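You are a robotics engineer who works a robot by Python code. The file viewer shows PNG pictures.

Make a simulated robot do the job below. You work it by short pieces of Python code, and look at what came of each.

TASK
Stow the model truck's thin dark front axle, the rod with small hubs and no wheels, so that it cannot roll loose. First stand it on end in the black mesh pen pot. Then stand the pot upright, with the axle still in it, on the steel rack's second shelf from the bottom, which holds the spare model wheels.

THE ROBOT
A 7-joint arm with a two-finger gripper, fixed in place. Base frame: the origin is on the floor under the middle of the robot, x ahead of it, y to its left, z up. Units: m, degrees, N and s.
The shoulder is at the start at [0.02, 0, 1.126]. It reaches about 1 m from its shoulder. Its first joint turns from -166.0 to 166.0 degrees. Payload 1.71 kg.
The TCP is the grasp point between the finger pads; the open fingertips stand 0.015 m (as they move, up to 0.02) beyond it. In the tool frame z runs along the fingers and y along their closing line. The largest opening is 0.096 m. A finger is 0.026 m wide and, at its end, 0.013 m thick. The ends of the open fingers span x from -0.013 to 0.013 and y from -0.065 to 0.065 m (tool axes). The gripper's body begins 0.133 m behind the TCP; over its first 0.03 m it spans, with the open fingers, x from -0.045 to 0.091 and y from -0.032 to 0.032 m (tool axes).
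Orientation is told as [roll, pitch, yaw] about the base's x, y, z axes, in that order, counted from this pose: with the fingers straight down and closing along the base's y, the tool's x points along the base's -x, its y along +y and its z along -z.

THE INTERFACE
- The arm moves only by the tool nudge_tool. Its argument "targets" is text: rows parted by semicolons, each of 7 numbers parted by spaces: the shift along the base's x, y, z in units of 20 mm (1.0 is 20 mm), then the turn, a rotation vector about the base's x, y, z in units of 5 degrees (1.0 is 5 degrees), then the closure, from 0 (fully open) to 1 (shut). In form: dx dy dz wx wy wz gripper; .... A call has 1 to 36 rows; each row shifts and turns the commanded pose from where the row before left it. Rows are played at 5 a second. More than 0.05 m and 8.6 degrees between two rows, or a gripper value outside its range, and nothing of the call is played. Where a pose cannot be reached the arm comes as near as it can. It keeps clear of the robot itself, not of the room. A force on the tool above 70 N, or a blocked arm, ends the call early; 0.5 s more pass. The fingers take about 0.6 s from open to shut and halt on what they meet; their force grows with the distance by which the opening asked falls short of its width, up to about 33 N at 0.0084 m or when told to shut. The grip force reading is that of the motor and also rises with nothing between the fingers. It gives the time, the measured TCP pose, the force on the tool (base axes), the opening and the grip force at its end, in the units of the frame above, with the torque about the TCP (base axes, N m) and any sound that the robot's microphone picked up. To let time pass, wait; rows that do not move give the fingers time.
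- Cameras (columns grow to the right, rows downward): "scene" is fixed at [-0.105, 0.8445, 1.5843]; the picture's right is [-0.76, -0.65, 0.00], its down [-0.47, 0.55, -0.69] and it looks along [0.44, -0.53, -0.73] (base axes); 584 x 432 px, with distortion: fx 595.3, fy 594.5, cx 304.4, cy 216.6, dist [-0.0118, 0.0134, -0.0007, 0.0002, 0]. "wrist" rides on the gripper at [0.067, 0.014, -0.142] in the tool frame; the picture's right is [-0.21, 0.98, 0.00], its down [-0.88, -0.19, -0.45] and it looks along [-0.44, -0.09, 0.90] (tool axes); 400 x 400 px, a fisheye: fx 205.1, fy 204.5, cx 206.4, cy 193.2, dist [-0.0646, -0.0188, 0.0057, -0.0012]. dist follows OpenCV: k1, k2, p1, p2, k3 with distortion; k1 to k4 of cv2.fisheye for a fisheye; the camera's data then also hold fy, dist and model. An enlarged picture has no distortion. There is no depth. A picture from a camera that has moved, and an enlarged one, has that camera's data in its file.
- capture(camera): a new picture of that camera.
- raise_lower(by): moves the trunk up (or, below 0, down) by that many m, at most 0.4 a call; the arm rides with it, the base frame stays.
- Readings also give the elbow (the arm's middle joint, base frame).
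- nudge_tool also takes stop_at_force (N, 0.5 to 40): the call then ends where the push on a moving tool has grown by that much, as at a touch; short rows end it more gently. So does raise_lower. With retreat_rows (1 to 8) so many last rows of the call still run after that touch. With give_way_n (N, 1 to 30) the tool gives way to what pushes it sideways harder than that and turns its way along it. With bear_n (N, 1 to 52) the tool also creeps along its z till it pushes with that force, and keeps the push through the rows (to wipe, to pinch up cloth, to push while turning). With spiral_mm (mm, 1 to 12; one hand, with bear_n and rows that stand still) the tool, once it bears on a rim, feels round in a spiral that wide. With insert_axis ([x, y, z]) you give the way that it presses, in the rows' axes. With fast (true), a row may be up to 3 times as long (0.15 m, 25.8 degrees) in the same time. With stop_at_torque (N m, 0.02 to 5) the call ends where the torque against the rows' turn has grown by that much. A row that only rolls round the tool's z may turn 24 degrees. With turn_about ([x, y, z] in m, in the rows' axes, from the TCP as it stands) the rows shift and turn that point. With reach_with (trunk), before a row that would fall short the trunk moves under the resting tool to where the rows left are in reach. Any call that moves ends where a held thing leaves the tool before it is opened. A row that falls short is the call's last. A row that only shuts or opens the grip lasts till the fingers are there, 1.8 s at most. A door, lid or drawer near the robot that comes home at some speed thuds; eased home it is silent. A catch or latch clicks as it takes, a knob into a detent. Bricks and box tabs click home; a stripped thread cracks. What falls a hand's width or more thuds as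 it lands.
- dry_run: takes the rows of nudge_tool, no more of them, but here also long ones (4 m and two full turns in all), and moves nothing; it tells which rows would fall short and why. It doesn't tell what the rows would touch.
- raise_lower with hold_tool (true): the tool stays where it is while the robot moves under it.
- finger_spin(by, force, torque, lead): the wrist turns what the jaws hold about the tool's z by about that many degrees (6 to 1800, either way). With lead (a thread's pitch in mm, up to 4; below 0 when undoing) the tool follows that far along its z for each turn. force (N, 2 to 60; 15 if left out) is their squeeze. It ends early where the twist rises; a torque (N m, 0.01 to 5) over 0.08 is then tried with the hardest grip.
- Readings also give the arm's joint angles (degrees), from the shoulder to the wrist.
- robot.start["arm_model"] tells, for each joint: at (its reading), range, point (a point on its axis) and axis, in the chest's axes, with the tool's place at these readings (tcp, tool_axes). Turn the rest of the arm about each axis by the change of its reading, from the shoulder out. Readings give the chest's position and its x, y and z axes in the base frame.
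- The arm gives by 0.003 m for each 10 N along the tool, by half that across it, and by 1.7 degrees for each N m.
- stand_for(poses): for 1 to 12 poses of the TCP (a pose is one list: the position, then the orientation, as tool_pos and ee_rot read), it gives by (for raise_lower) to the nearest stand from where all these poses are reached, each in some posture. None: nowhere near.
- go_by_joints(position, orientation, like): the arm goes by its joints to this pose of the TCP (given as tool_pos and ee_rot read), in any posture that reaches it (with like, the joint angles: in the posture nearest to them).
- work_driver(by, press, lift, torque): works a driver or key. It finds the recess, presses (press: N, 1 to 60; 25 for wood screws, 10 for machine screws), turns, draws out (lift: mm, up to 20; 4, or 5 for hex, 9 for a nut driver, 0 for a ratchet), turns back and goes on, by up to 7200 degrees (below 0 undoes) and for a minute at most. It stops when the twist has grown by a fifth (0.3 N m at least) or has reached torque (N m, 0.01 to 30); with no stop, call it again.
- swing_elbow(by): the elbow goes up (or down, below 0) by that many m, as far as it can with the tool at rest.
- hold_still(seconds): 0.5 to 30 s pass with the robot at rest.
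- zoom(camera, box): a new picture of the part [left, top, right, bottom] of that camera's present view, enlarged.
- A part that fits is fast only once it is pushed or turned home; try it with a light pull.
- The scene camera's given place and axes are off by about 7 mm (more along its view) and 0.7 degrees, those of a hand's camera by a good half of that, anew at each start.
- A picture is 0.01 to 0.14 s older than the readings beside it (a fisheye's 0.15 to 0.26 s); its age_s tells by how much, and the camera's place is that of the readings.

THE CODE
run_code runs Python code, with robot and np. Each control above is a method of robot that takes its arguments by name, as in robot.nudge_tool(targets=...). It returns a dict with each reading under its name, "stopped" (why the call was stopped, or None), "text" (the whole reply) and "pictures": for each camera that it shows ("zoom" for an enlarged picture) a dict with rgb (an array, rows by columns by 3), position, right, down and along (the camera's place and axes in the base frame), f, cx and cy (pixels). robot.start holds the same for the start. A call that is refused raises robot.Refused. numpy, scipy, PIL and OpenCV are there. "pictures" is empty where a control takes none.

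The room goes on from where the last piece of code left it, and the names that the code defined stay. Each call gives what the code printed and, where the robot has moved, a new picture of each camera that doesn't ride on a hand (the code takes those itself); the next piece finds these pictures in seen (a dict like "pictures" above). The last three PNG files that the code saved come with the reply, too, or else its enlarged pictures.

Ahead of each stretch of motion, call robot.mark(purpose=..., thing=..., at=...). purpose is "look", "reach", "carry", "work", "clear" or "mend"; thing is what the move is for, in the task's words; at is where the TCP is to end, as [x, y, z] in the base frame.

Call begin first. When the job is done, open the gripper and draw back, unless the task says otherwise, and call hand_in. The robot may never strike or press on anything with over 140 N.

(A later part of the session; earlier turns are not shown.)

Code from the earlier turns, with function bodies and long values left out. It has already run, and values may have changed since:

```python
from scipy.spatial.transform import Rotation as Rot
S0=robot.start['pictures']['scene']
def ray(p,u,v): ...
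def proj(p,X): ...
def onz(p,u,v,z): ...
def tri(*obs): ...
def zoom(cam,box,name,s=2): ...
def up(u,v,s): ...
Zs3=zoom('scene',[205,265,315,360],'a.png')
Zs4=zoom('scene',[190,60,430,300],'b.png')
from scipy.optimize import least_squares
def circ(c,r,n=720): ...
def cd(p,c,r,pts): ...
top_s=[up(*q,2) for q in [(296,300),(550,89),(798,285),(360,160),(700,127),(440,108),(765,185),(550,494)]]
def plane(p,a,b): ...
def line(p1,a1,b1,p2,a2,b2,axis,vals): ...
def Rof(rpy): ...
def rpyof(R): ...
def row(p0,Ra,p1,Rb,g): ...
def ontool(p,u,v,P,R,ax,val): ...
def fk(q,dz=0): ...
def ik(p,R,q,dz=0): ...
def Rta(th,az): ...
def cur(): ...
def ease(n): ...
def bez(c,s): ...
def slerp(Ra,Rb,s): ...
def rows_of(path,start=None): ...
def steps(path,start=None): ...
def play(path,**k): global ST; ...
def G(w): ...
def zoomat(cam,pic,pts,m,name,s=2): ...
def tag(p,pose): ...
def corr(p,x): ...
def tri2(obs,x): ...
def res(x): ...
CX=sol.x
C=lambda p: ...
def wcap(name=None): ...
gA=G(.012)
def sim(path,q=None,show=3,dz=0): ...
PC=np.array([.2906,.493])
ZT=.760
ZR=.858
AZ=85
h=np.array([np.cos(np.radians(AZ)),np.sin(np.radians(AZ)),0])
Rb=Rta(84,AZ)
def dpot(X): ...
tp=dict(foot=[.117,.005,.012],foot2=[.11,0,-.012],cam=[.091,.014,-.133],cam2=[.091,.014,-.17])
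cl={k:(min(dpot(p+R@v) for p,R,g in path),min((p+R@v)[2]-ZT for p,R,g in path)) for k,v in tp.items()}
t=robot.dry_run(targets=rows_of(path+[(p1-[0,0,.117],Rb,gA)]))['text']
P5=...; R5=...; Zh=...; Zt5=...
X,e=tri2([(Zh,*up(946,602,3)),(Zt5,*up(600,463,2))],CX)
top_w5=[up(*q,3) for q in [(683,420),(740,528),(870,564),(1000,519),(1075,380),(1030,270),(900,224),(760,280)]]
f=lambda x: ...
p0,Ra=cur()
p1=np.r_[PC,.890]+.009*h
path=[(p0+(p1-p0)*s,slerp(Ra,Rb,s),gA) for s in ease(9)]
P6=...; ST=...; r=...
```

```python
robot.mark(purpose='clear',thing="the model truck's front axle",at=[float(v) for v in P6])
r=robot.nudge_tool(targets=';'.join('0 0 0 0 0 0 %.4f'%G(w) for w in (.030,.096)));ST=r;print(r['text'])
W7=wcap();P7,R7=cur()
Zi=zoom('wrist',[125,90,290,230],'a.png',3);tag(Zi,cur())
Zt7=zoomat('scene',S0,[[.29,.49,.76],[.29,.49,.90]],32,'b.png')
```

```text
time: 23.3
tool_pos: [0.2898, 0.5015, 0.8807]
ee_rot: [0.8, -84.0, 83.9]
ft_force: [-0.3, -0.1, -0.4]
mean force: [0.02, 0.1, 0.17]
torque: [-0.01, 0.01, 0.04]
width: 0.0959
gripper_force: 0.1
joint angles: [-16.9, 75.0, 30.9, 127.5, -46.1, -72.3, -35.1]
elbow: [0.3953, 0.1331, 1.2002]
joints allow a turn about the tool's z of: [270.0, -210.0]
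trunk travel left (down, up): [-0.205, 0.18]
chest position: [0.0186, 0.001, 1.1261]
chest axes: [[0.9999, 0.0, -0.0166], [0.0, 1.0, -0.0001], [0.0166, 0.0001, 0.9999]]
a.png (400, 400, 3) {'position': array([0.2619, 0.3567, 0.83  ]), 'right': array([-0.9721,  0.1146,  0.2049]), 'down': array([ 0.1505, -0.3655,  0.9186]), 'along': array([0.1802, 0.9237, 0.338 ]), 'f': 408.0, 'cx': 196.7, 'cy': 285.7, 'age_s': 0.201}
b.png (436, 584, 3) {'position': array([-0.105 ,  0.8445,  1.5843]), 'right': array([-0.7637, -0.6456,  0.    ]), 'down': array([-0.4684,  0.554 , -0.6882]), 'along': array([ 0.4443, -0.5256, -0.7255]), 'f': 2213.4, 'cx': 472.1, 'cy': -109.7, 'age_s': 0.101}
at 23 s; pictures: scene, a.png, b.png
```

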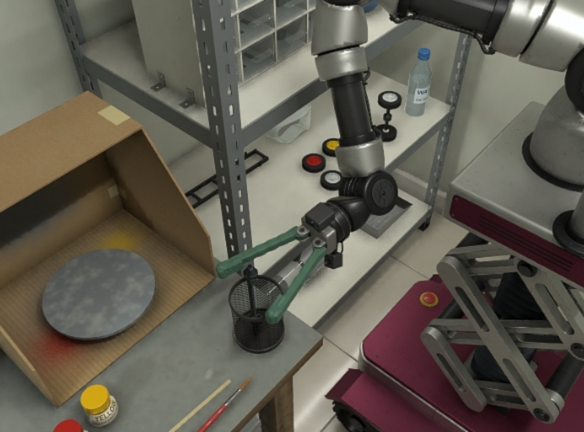

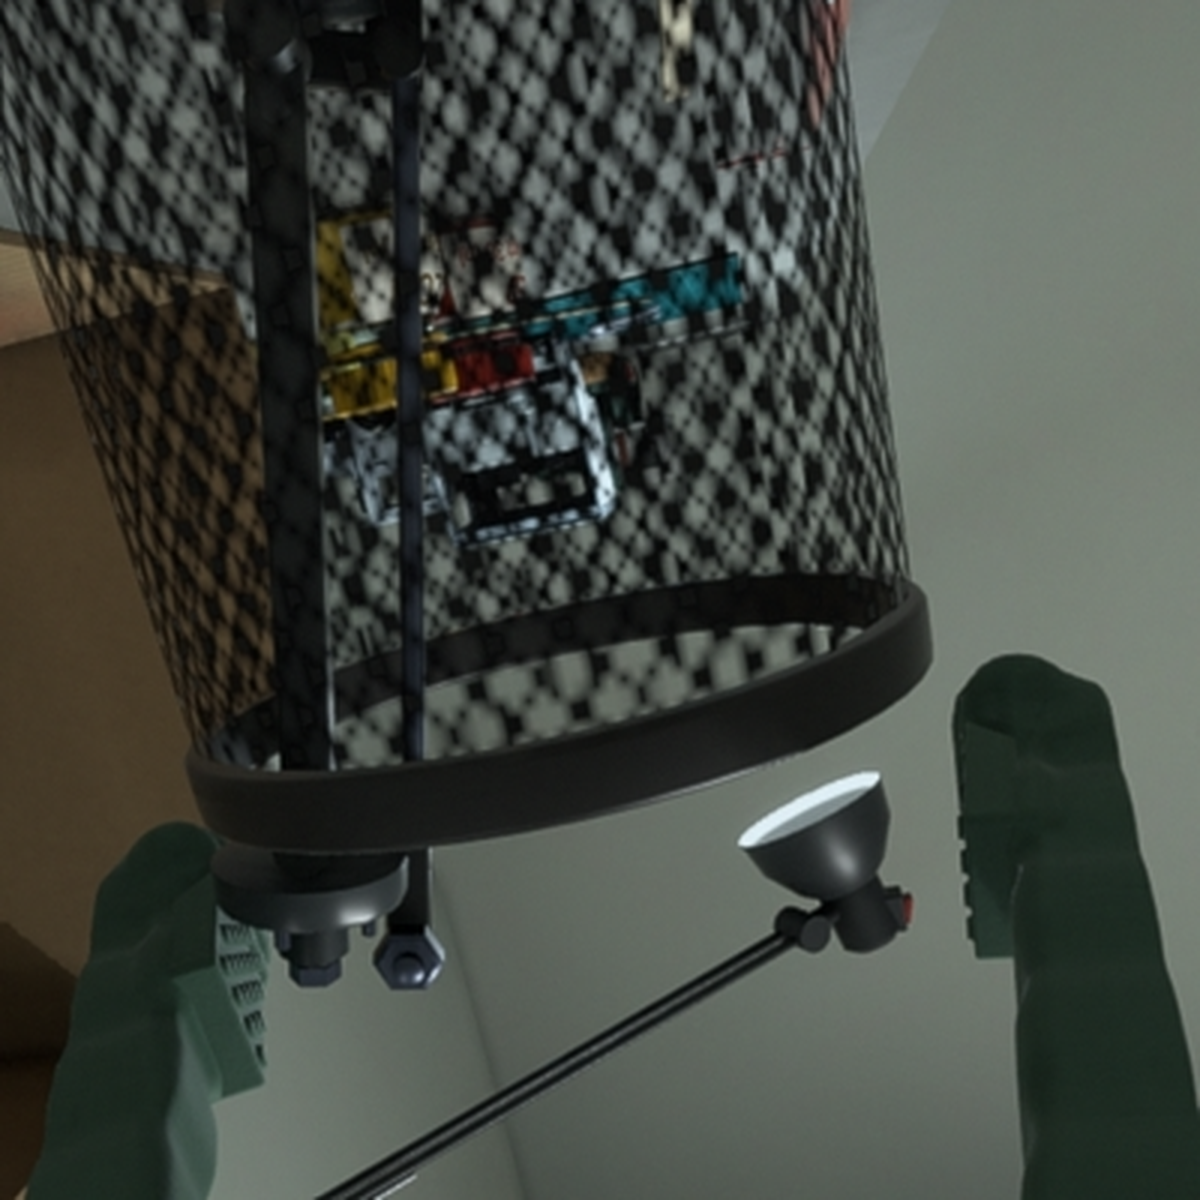

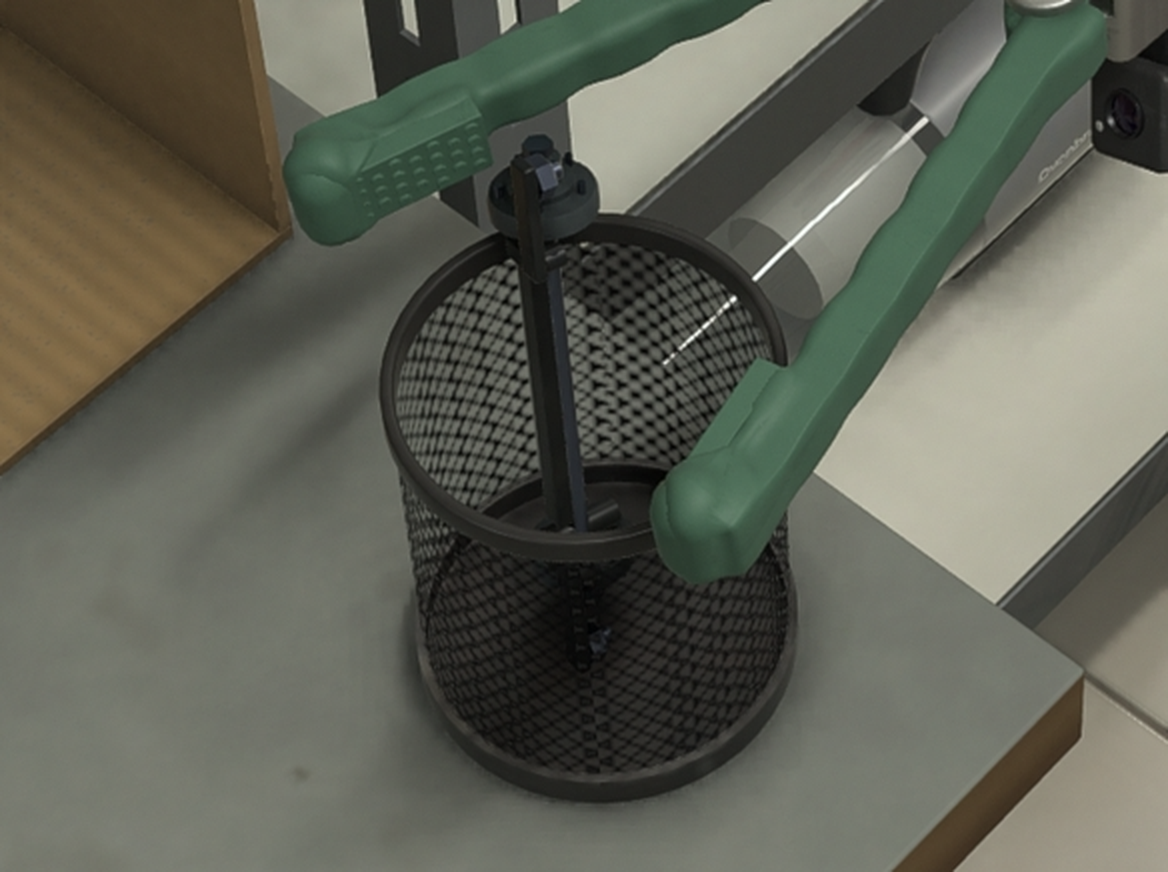

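```python
for n,a,b in [('spindle',(318,980),(537,144)),('nut',(407,968),(556,176)),('pad',(263,1083),(481,117)),('pad2',(214,970),(492,164)),('padR',(978,957),(757,360))]:
    X,e=tri2([(Zi,*up(*a,3)),(Zt7,*up(*b,2))],CX);print(n,X,R7.T@(X-P7),np.abs(e).max())
o,d1=ray(C(Zi),*up(193,800,3));_,d2=ray(C(Zi),*up(933,650,3))
d1=d1[:2]/np.linalg.norm(d1[:2]);d2=d2[:2]/np.linalg.norm(d2[:2]);m=(d1+d2)/np.linalg.norm(d1+d2);ha=np.arccos(d1@m)
for R_ in (.040,.0405,.041):
    c=o[:2]+m*R_/np.sin(ha);print(R_,c,R7.T@(np.r_[c,.858]-P7))
for q,x in [((214,970),.0086),((263,1083),-.0086),((978,957),-.0086)]:
    print(ontool(C(Zi),*up(*q,3),P7,R7,0,x))
```

```text
spindle [0.3202 0.4735 0.8812] [ 0.0021 -0.0329 -0.025 ] 2.1749074379143956
nut [0.3111 0.477  0.8828] [ 0.0002 -0.0235 -0.0225] 1.8404877573038736
pad [0.3319 0.4767 0.8941] [-0.0112 -0.0442 -0.0221] 1.0496700444681937
pad2 [0.3321 0.4752 0.8782] [ 0.0048 -0.0446 -0.0219] 1.2912585970854336
padR [0.248  0.4871 0.8956] [-0.0128  0.0403 -0.0196] 0.6943358921549856
0.04 [0.2893 0.4876] [ 0.024  -0.0008 -0.0114]
0.0405 [0.2896 0.4893] [ 0.0238 -0.001  -0.0097]
0.041 [0.2899 0.4909] [ 0.0237 -0.0012 -0.0081]
[ 0.0086 -0.041  -0.0298]
[-0.0086 -0.0423 -0.0264]
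[-0.0086  0.0387 -0.0262]
at 23 s; pictures: none, as the robot has not moved
```

```python
p0,Ra=cur();Rp=Rta(70,AZ);pg=np.array([.2895,.4925,.826])
path=[(bez([p0,p0-.036*h+[.002,0,-.003],pg-.028*h+[0,0,.003],pg],s),slerp(Ra,Rp,s),0) for s in ease(11)]
print(steps(path),robot.dry_run(targets=rows_of(path))['text'])
robot.mark(purpose='reach',thing='the black mesh pen pot',at=[float(v) for v in pg])
play(path)
W8=wcap('w.png');P8,R8=cur()
Zt8=zoomat('scene',S0,[[.29,.49,.76],[.29,.49,.90]],32,'b.png')
```

```text
(np.float64(0.010539814229861928), np.float64(1.9041679285189108)) every row is in reach
time: 26.0
tool_pos: [0.2915, 0.4925, 0.8242]
ee_rot: [-0.5, -70.2, 85.6]
ft_force: [0.0, -0.1, 0.2]
torque: [-0.02, 0.01, 0.03]
width: 0.0959
gripper_force: 0.0
joint angles: [-20.4, 72.4, 27.7, 127.0, -37.7, -62.8, -34.3]
elbow: [0.3818, 0.1548, 1.2152]
joints allow a turn about the tool's z of: [300.0, -210.0]
trunk travel left (down, up): [-0.205, 0.18]
chest position: [0.0188, 0.001, 1.1261]
chest axes: [[0.9999, 0.0, -0.0168], [0.0, 1.0, -0.0001], [0.0168, 0.0001, 0.9999]]
b.png (436, 584, 3) {'position': array([-0.105 ,  0.8445,  1.5843]), 'right': array([-0.7637, -0.6456,  0.    ]), 'down': array([-0.4684,  0.554 , -0.6882]), 'along': array([ 0.4443, -0.5256, -0.7255]), 'f': 2213.4, 'cx': 472.1, 'cy': -109.7, 'age_s': 0.071}
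at 26 s; pictures: scene, w.png, b.png
```

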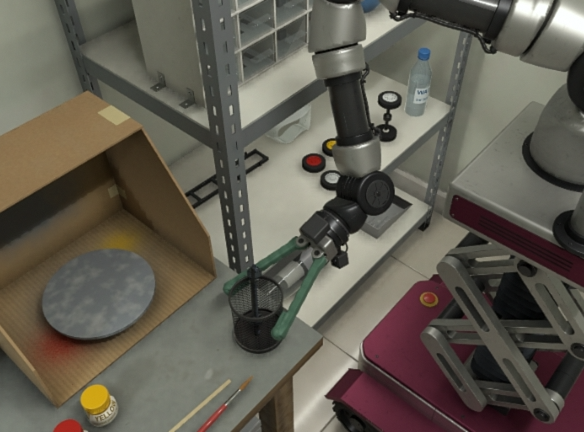

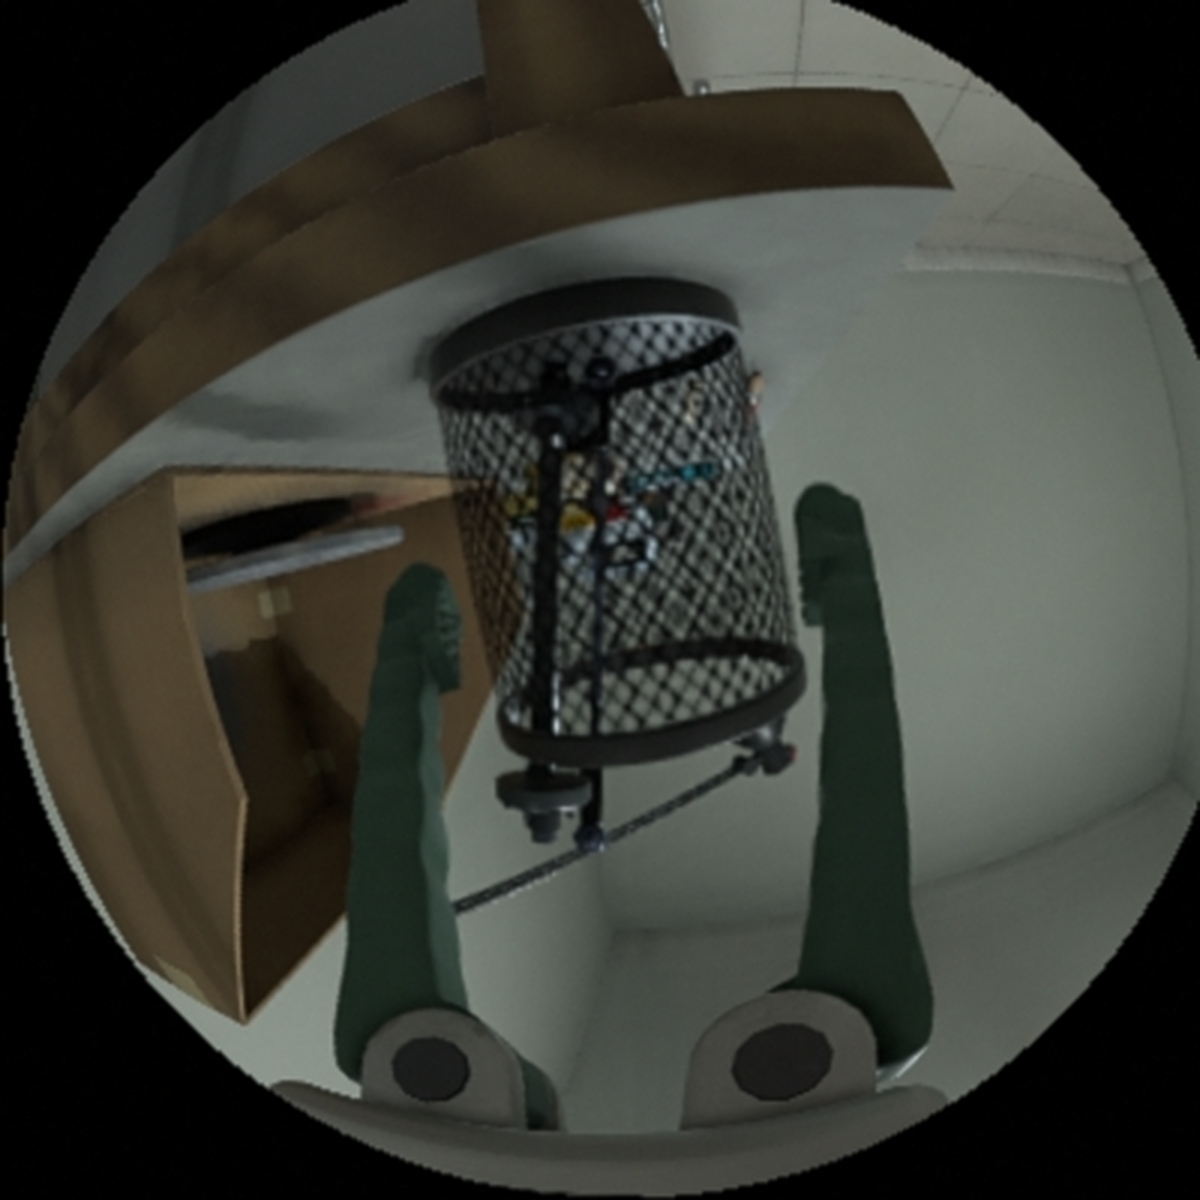

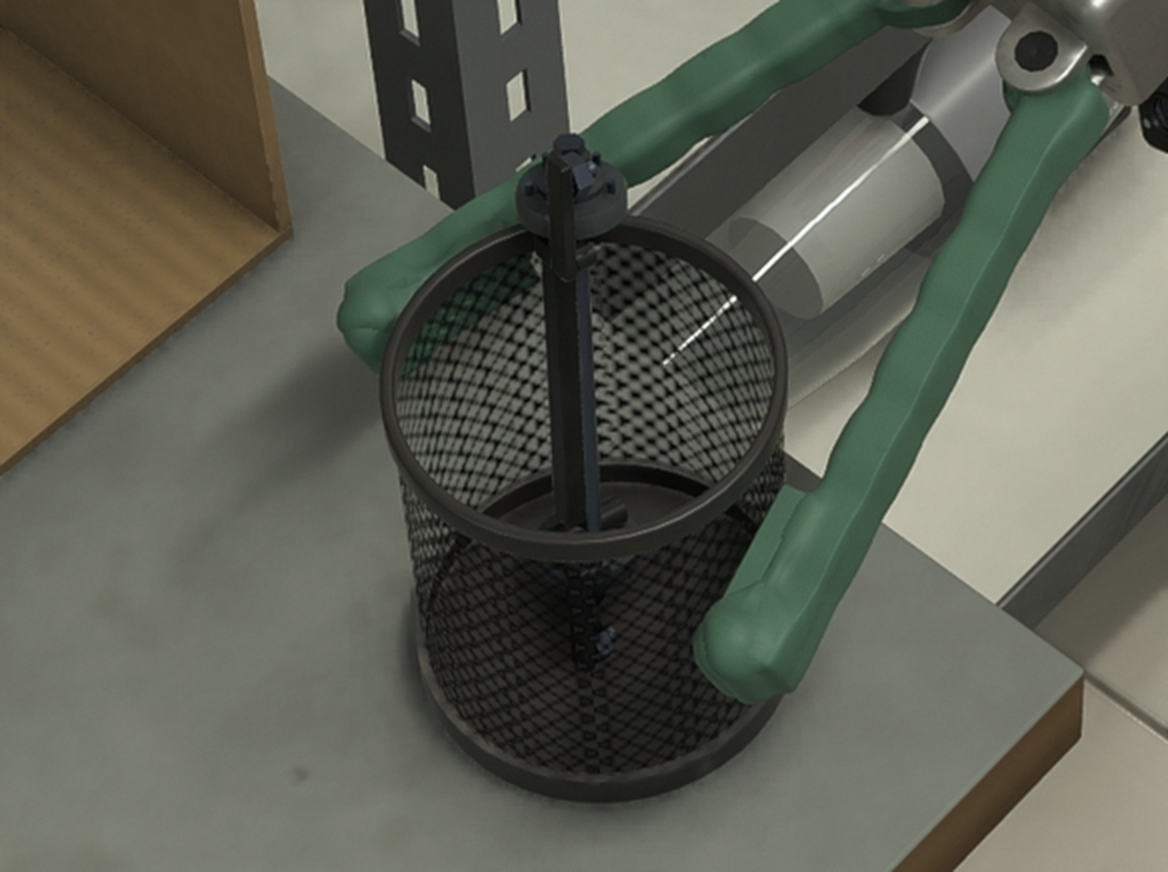

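```python
r=robot.nudge_tool(targets='-0.07 0 0 0 0 0 %.4f;0 0 0 0 0 0 %.4f'%(G(.084),G(.073)));ST=r;print(r['text'])
W9=wcap('w.png');P9,R9=cur()
Zt9=zoomat('scene',S0,[[.29,.49,.76],[.29,.49,.90]],32,'b.png')
```

```text
time: 26.7
tool_pos: [0.2891, 0.4942, 0.8249]
ee_rot: [-0.4, -70.2, 85.5]
ft_force: [0.1, 0.2, 0.1]
torque: [0.02, 0.01, 0.03]
width: 0.0833
gripper_force: 30.7
joint angles: [-20.5, 72.4, 27.8, 127.2, -37.5, -62.9, -34.4]
elbow: [0.3819, 0.1575, 1.2151]
joints allow a turn about the tool's z of: [300.0, -210.0]
trunk travel left (down, up): [-0.205, 0.18]
chest position: [0.0187, 0.0009, 1.1261]
chest axes: [[0.9999, 0.0, -0.0167], [0.0, 1.0, 0.0], [0.0167, 0.0, 0.9999]]
b.png (436, 584, 3) {'position': array([-0.105 ,  0.8445,  1.5843]), 'right': array([-0.7637, -0.6456,  0.    ]), 'down': array([-0.4684,  0.554 , -0.6882]), 'along': array([ 0.4443, -0.5256, -0.7255]), 'f': 2213.4, 'cx': 472.1, 'cy': -109.7, 'age_s': 0.105}
at 27 s; pictures: scene, w.png, b.png
```

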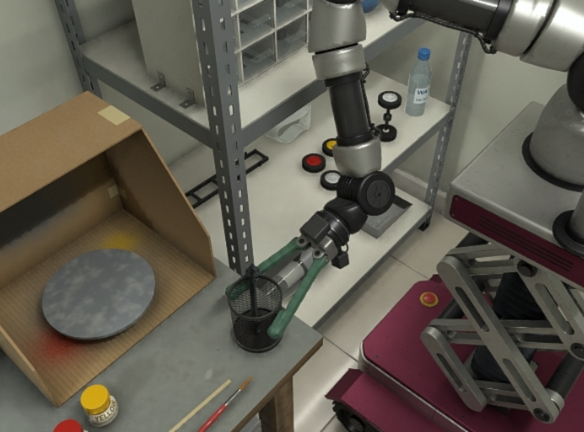

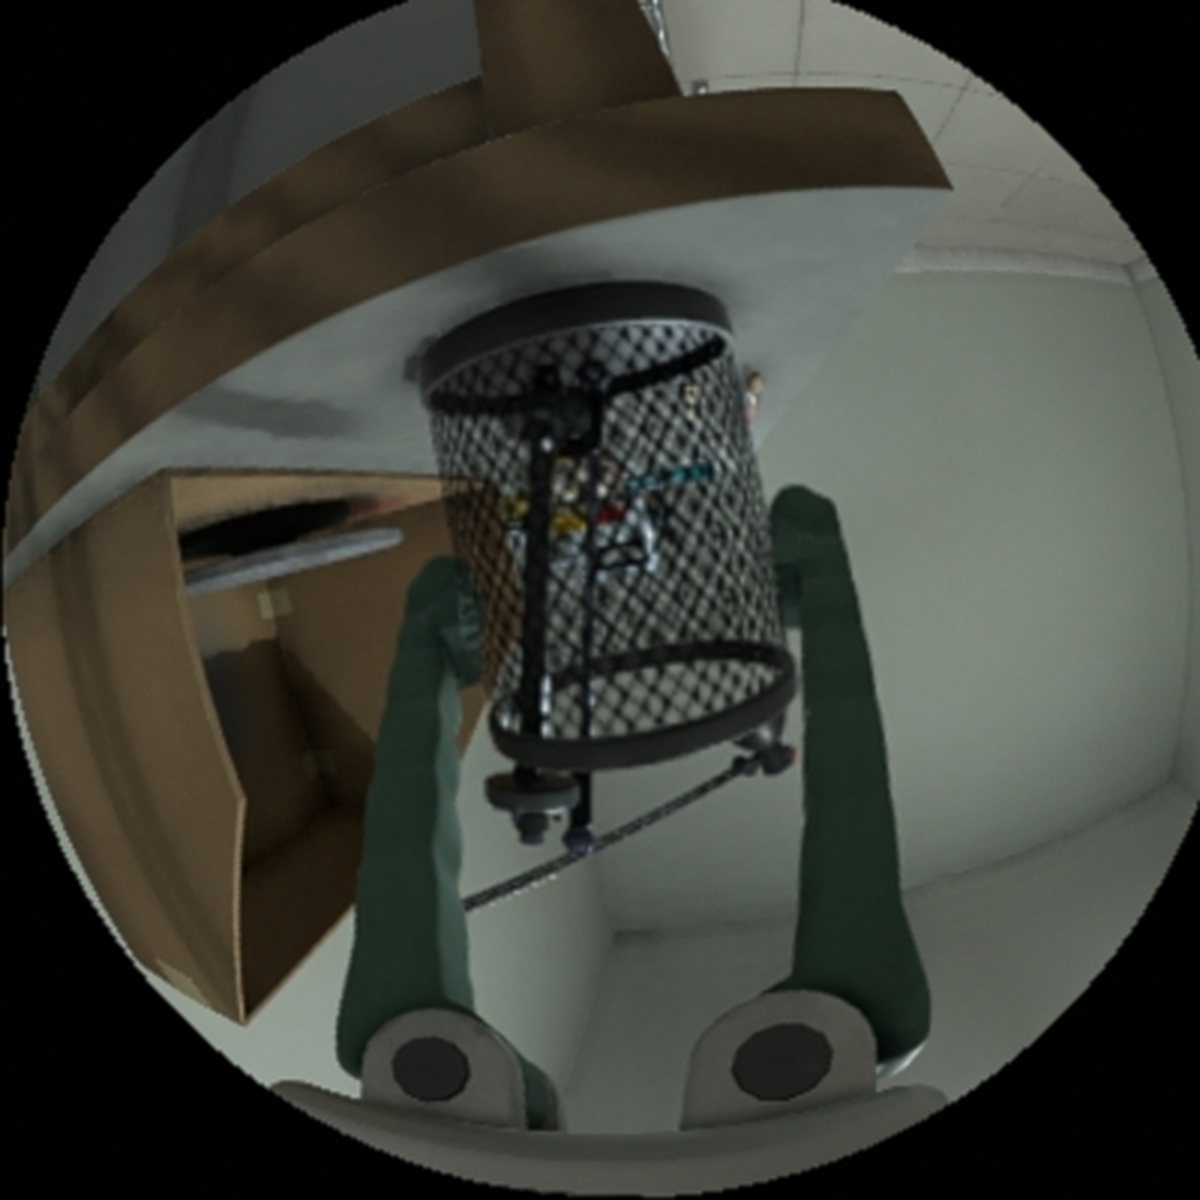

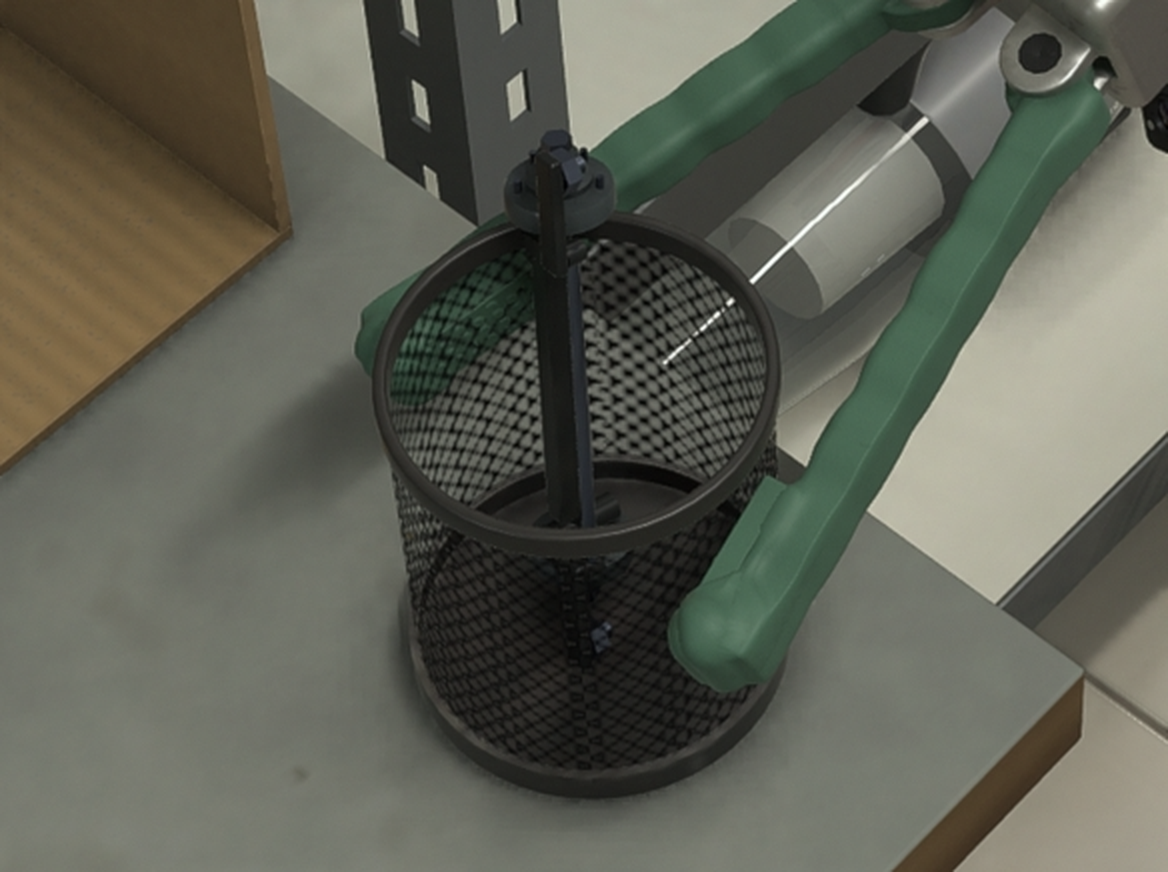

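```python
gP=G(.073)
Rz=lambda a: Rot.from_euler('z',a,degrees=True).as_matrix()
def dbox(X,lo,hi): return np.linalg.norm(np.maximum(0,np.maximum(np.array(lo)-X,X-np.array(hi))))
BOX=dict(post=([.495,.298,0],[.545,.345,2]),sh3=([.495,-.6,.903],[.95,.34,.95]),sh4=([.495,-.6,1.31],[.95,.34,1.38]),sh2=([.495,-.6,.48],[.95,.34,.53]),table=([.205,.43,.68],[.9,2,.76]),plat=([-.2,-.19,.86],[.17,.19,.955]),lift=([-.2,-.17,.3],[.19,.17,.86]))
def clear(path,q=None):
    S=sim(path,q,show=4);best={}
    for (p,R,g),(q,pts) in zip(path,S):
        body=[('elbow',pts[3],.07),('wrist',pts[5],.06),('cam',p+R@[.07,.014,-.148],.026),('body',p+R@[0,0,-.16],.05),('f',p+R@[0,.05,.005],.017),('f',p+R@[0,-.05,.005],.017)]
        body+=[('fore',pts[3]+(pts[5]-pts[3])*t,.055) for t in (.2,.4,.6,.8)]
        body+=[('pot',p+[.043*np.cos(a),.043*np.sin(a),dz],0) for a in np.arange(0,6.28,.4) for dz in (-.066,.065)]
        for n,X,r_ in body:
            for k,b in BOX.items():
                d=dbox(X,*b)-r_
                if d<best.get((n,k),.07): best[(n,k)]=round(float(d),3)
    return best
def carry(p0,Ra):
    out=[]
    for s in ease(26):
        out.append((bez([p0,[.315,.325,.885],[.41,.165,.67],[.585,.15,.632]],s),Rz(-55*s**1.7)@slerp(Ra,R9,min(1,3*s)),gP))
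    return out
pl=P9+[.001,-.008,.026]
lift=[(bez([P9,P9+[0,0,.018],pl],s),R9,gP) for s in ease(5)]
cp=carry(pl,R9);fin=[(cp[-1][0]-[0,0,.036],cp[-1][1],gP)]
print(clear(cp+fin));print(steps(cp,(pl,R9)))
t=robot.dry_run(targets=rows_of(lift+cp+[(cp[-1][0]-[0,0,.06],cp[-1][1],gP)]))['text'];print(t)
robot.mark(purpose='carry',thing='the black mesh pen pot with the axle in it',at=[.585,.15,.593])
play(lift)
W10=wcap('w.png');P10,R10=cur()
Zt10=zoomat('scene',S0,[[.29,.49,.76],[.29,.49,.92]],32,'b.png')
```

```text
0 [0.29  0.484 0.851] [-18.  69.  28. 128. -40. -60. -31.] elbow [0.384 0.136 1.24 ] wrist [0.27  0.243 0.938]
4 [0.299 0.44  0.854] [-13.  68.  26. 133. -44. -62. -32.] elbow [0.393 0.103 1.245] wrist [0.274 0.199 0.941]
8 [0.327 0.356 0.831] [ -4.  71.  19. 136. -52. -68. -34.] elbow [0.411 0.041 1.222] wrist [0.28  0.119 0.918]
12 [0.381 0.263 0.768] [  6.  80.  12. 130. -58. -73. -34.] elbow [ 0.421 -0.031  1.161] wrist [0.291 0.039 0.856]
16 [0.458 0.193 0.695] [ 12.  89.  10. 118. -54. -75. -29.] elbow [ 0.415 -0.078  1.097] wrist [ 0.314 -0.001  0.782]
20 [0.536 0.158 0.648] [ 14.  95.  13. 106. -44. -74. -25.] elbow [ 0.408 -0.087  1.056] wrist [0.348 0.007 0.735]
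24 [0.583 0.15  0.633] [ 13.  97.  17.  99. -36. -72. -25.] elbow [ 0.406 -0.08   1.04 ] wrist [0.374 0.028 0.72 ]
26 [0.585 0.15  0.596] [ 13. 102.  16.  93. -36. -71. -23.] elbow [ 0.399 -0.073  1.006] wrist [0.376 0.029 0.683]
{('elbow', 'sh4'): 0.048, ('wrist', 'plat'): 0.044, ('pot', 'table'): 0.017, ('wrist', 'lift'): 0.039, ('body', 'lift'): 0.065, ('f', 'post'): 0.065, ('pot', 'post'): 0.064, ('fore', 'sh3'): 0.043, ('pot', 'sh2'): 0.0, ('elbow', 'sh3'): 0.042, ('cam', 'sh2'): 0.051, ('f', 'sh2'): 0.047}
(np.float64(0.033139310010922074), np.float64(3.883))
every row is in reach
time: 28.0
tool_pos: [0.2893, 0.4854, 0.8506]
ee_rot: [-0.3, -70.1, 85.4]
ft_force: [-0.7, 0.2, -1.4]
torque: [-0.01, 0.01, 0.0]
width: 0.0833
gripper_force: 30.7
joint angles: [-19.2, 68.3, 28.7, 130.6, -36.8, -62.4, -33.7]
elbow: [0.3804, 0.1457, 1.2441]
joints allow a turn about the tool's z of: [300.0, -210.0]
trunk travel left (down, up): [-0.205, 0.18]
chest position: [0.0186, 0.001, 1.1261]
chest axes: [[0.9999, 0.0, -0.0166], [0.0, 1.0, -0.0001], [0.0166, 0.0001, 0.9999]]
b.png (436, 584, 3) {'position': array([-0.105 ,  0.8445,  1.5843]), 'right': array([-0.7637, -0.6456,  0.    ]), 'down': array([-0.4684,  0.554 , -0.6882]), 'along': array([ 0.4443, -0.5256, -0.7255]), 'f': 2055.2, 'cx': 459.2, 'cy': -70.6, 'age_s': 0.072}
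at 28 s; pictures: scene, w.png, b.png
```

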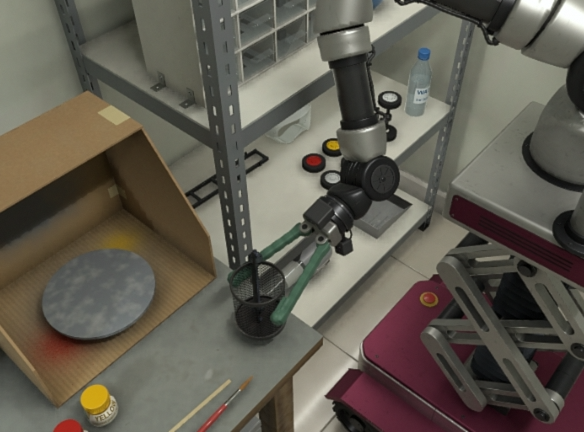

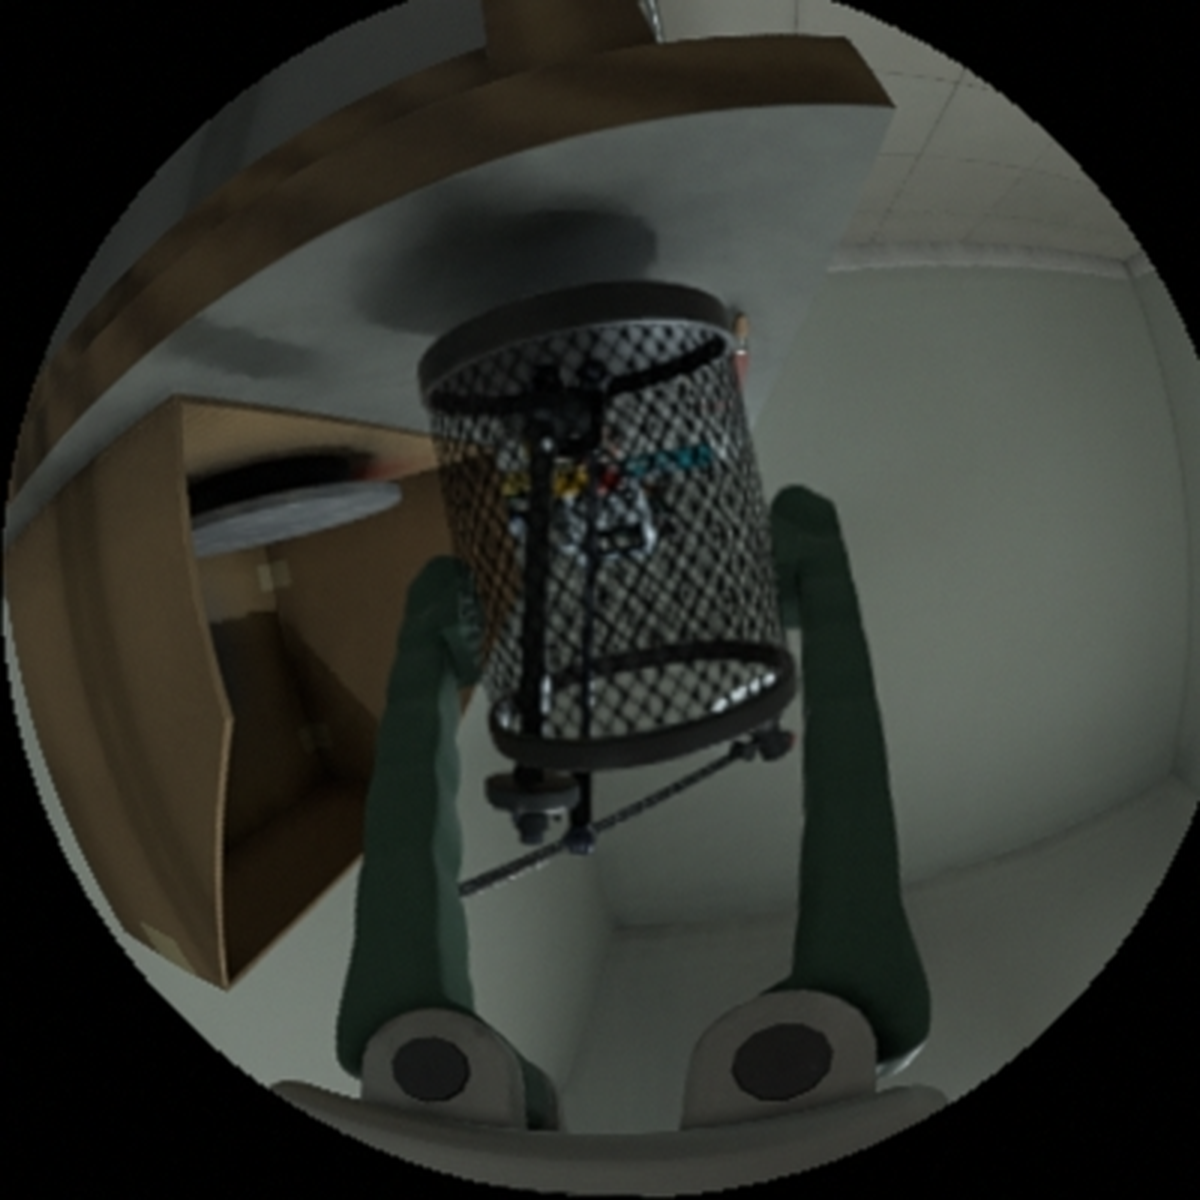

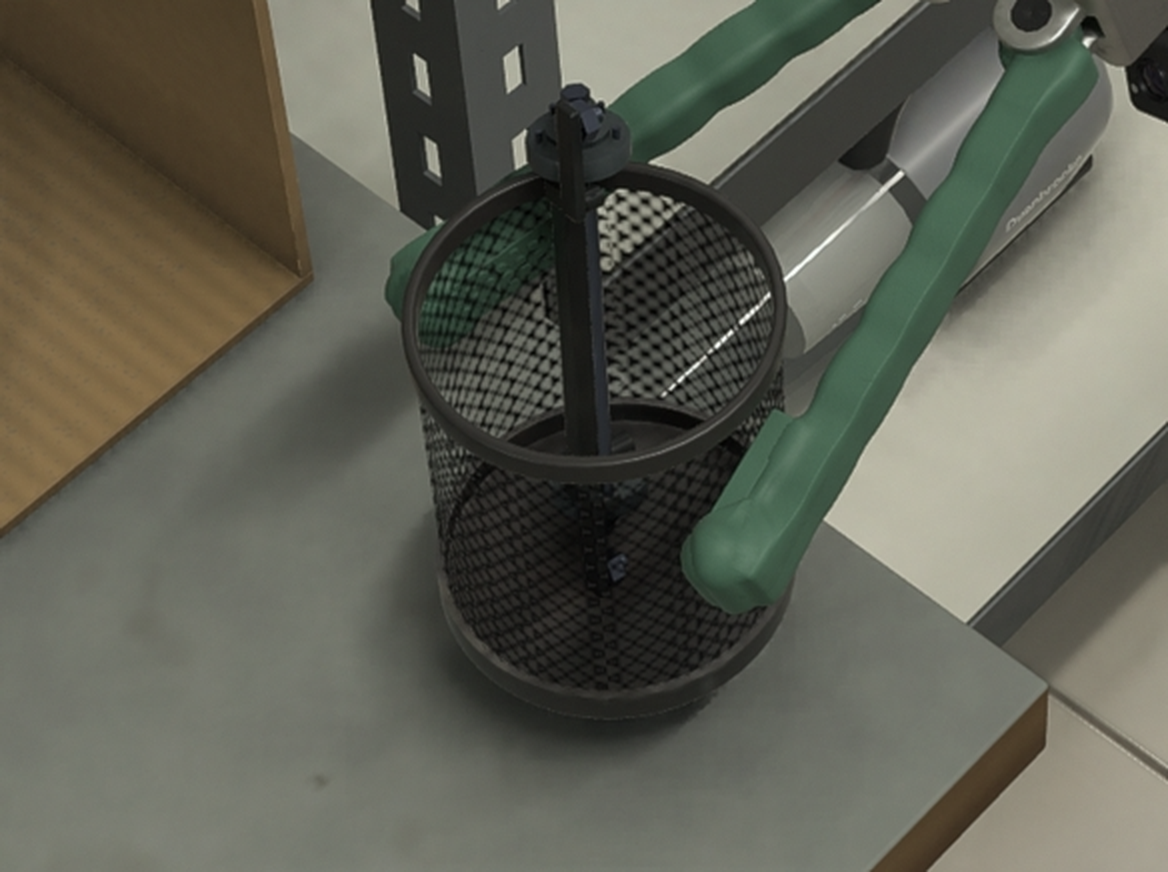

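```python
p0,Ra=cur()
cp=[(bez([p0,[.315,.325,.892],[.415,.165,.675],[.585,.15,.636]],s),Rz(-55*s**1.7)@slerp(Ra,R9,min(1,3*s)),gP) for s in ease(26)]
t=robot.dry_run(targets=rows_of(cp))['text'];print(t)
if t.startswith('every'):
    play(cp)
    W11=wcap('w.png');P11,R11=cur()
    Zt11=zoom('scene',[225,110,400,260],'b.png')
```

```text
every row is in reach
time: 33.5
tool_pos: [0.5847, 0.1504, 0.6377]
ee_rot: [-1.0, -70.2, 30.9]
ft_force: [0.5, -0.5, -1.3]
torque: [-0.02, 0.02, -0.03]
width: 0.0833
gripper_force: 29.8
joint angles: [13.6, 95.7, 16.8, 103.1, -34.4, -75.0, -26.8]
elbow: [0.4061, -0.0827, 1.0472]
joints allow a turn about the tool's z of: [240.0, -220.0]
trunk travel left (down, up): [-0.205, 0.18]
chest position: [0.0188, 0.0009, 1.1257]
chest axes: [[0.9999, 0.0, -0.0168], [0.0, 1.0, 0.0], [0.0168, 0.0, 0.9999]]
b.png (436, 584, 3) {'position': array([-0.105 ,  0.8445,  1.5843]), 'right': array([-0.7637, -0.6456,  0.    ]), 'down': array([-0.4684,  0.554 , -0.6882]), 'along': array([ 0.4443, -0.5256, -0.7255]), 'f': 1729.5, 'cx': 268.3, 'cy': 310.0, 'age_s': 0.106}
at 34 s; pictures: scene, w.png, b.png
```

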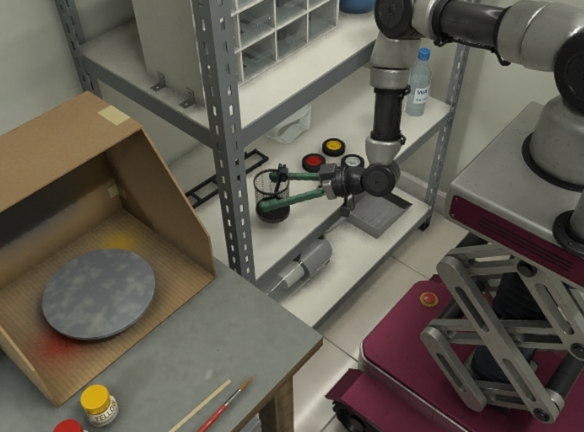

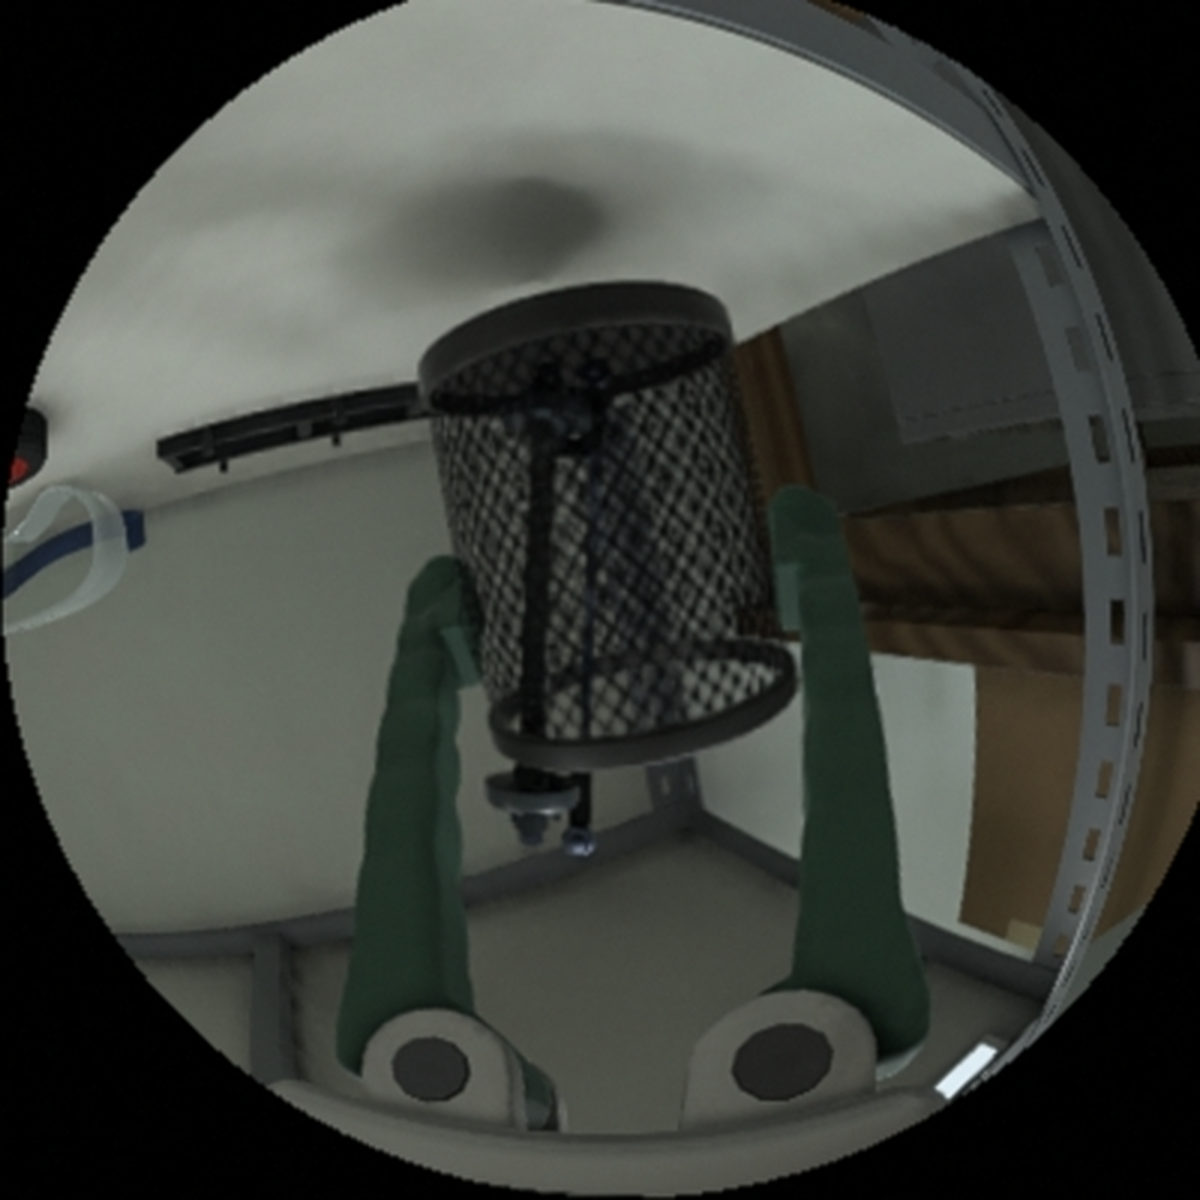

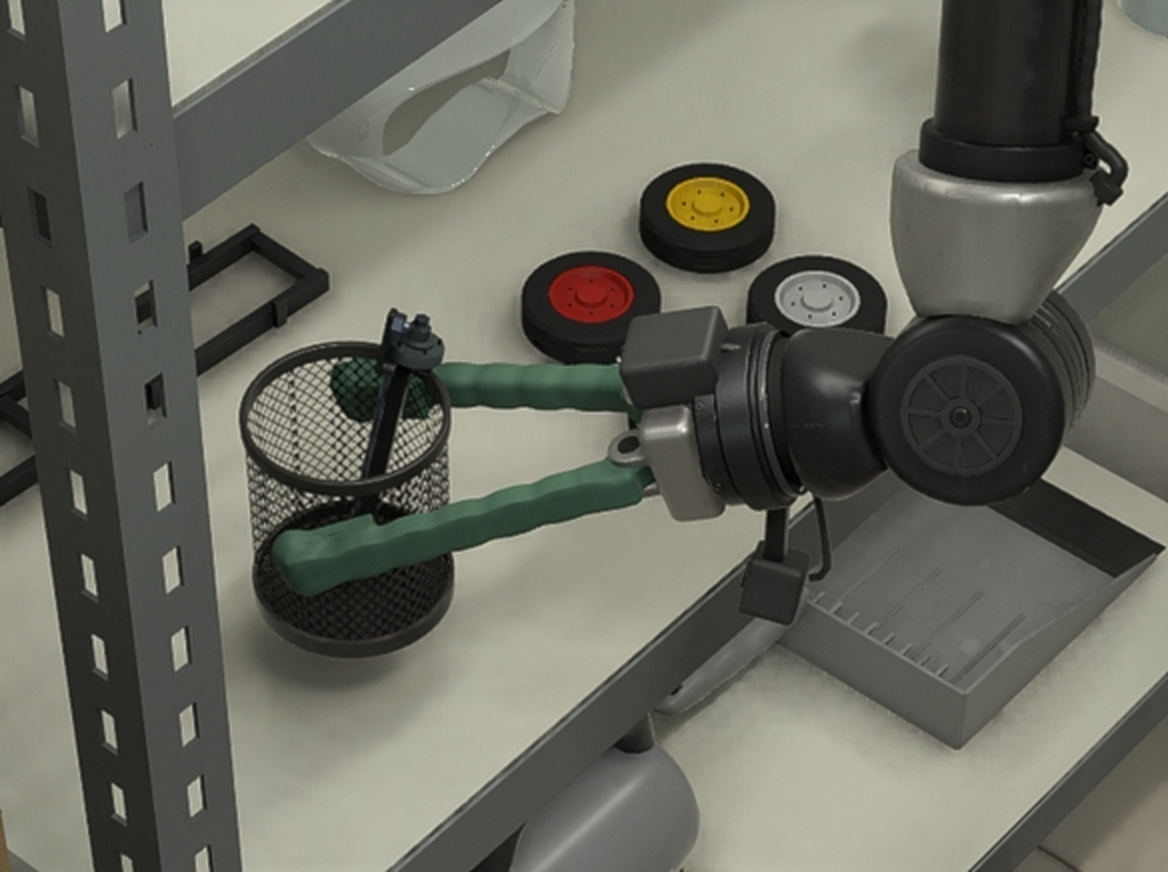

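```python
print('shelf2 front',line(C(Zs4),up(412,779,2),up(968,298,2),C(W11),up(1030,192,3),up(700,24,3),1,[.28,.15]))
print('shelf2 front',line(C(Zt11),up(388,870,2),up(740,562,2),C(W11),up(1030,192,3),up(800,57,3),1,[.28,.15]))
print('chassis corner',tri2([(Zt11,*up(327,274,2)),(W11,*up(158,457,3))],CX))
print('chassis pin',tri2([(Zt11,*up(195,245,2)),(W11,*up(224,470,3))],CX))
```

```text
angle 2.1423288602825457
shelf2 front [array([0.4952, 0.28  , 0.5373]), array([0.4802, 0.15  , 0.5626])]
  angle 2.0471436671608596
shelf2 front [array([0.5094, 0.28  , 0.5145]), array([0.5072, 0.15  , 0.5191])]
chassis corner (array([ 0.7593, -0.02  ,  0.5367]), array([-0.2671, -1.917 ,  1.349 ,  0.1384,  0.9932, -0.6989]))
chassis pin (array([0.8157, 0.0101, 0.5421]), array([-0.0595, -1.6845,  1.2858,  0.0339,  0.9595, -0.7324]))
at 34 s; pictures: none, as the robot has not moved
```

```python
p0,Ra=cur();Rs=Rz(-55)@R9;p1=np.array([.587,.151,.609])
play([(p0+(p1-p0)*s,slerp(Ra,Rs,s),gP) for s in ease(4)])
if not ST['stopped'] and ST['ft_force'][2]<1:
    r=robot.nudge_tool(targets=';'.join(['0 0 -0.14 0 0 0 %.4f'%gP]*12),stop_at_force=3.0);ST=r;print(r['text'])
W12=wcap('w.png');P12,R12=cur()
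Zt12=zoom('scene',[225,130,380,260],'b.png')
```

```text
time: 34.7
tool_pos: [0.5872, 0.1508, 0.6066]
ee_rot: [0.5, -70.1, 29.4]
ft_force: [0.5, -1.0, -0.9]
torque: [0.04, 0.01, 0.01]
width: 0.0833
gripper_force: 30.3
joint angles: [13.0, 99.7, 16.4, 97.4, -35.6, -73.7, -25.0]
elbow: [0.4017, -0.0774, 1.0211]
joints allow a turn about the tool's z of: [230.0, -220.0]
trunk travel left (down, up): [-0.205, 0.18]
chest position: [0.0188, 0.001, 1.1257]
chest axes: [[0.9999, 0.0, -0.0168], [0.0, 1.0, -0.0001], [0.0168, 0.0001, 0.9999]]
time: 36.9
tool_pos: [0.5882, 0.1488, 0.5896]
ee_rot: [0.5, -70.0, 29.4]
ft_force: [0.3, -1.2, -1.8]
torque: [0.02, 0.02, 0.0]
width: 0.0833
gripper_force: 30.5
joint angles: [12.8, 102.0, 16.0, 94.0, -36.3, -73.0, -24.0]
elbow: [0.3976, -0.0735, 1.0028]
joints allow a turn about the tool's z of: [220.0, -220.0]
trunk travel left (down, up): [-0.205, 0.181]
chest position: [0.0187, 0.001, 1.1256]
chest axes: [[0.9999, 0.0, -0.0167], [0.0, 1.0, -0.0001], [0.0167, 0.0001, 0.9999]]
stopped in row 9: the force on the tool changed by as much as was asked; the commanded pose now lies on the row's line, as far along as the tool got
b.png (436, 584, 3) {'position': array([-0.105 ,  0.8445,  1.5843]), 'right': array([-0.7637, -0.6456,  0.    ]), 'down': array([-0.4684,  0.554 , -0.6882]), 'along': array([ 0.4443, -0.5256, -0.7255]), 'f': 1995.2, 'cx': 298.2, 'cy': 290.5, 'age_s': 0.06}
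at 37 s; pictures: scene, w.png, b.png
```

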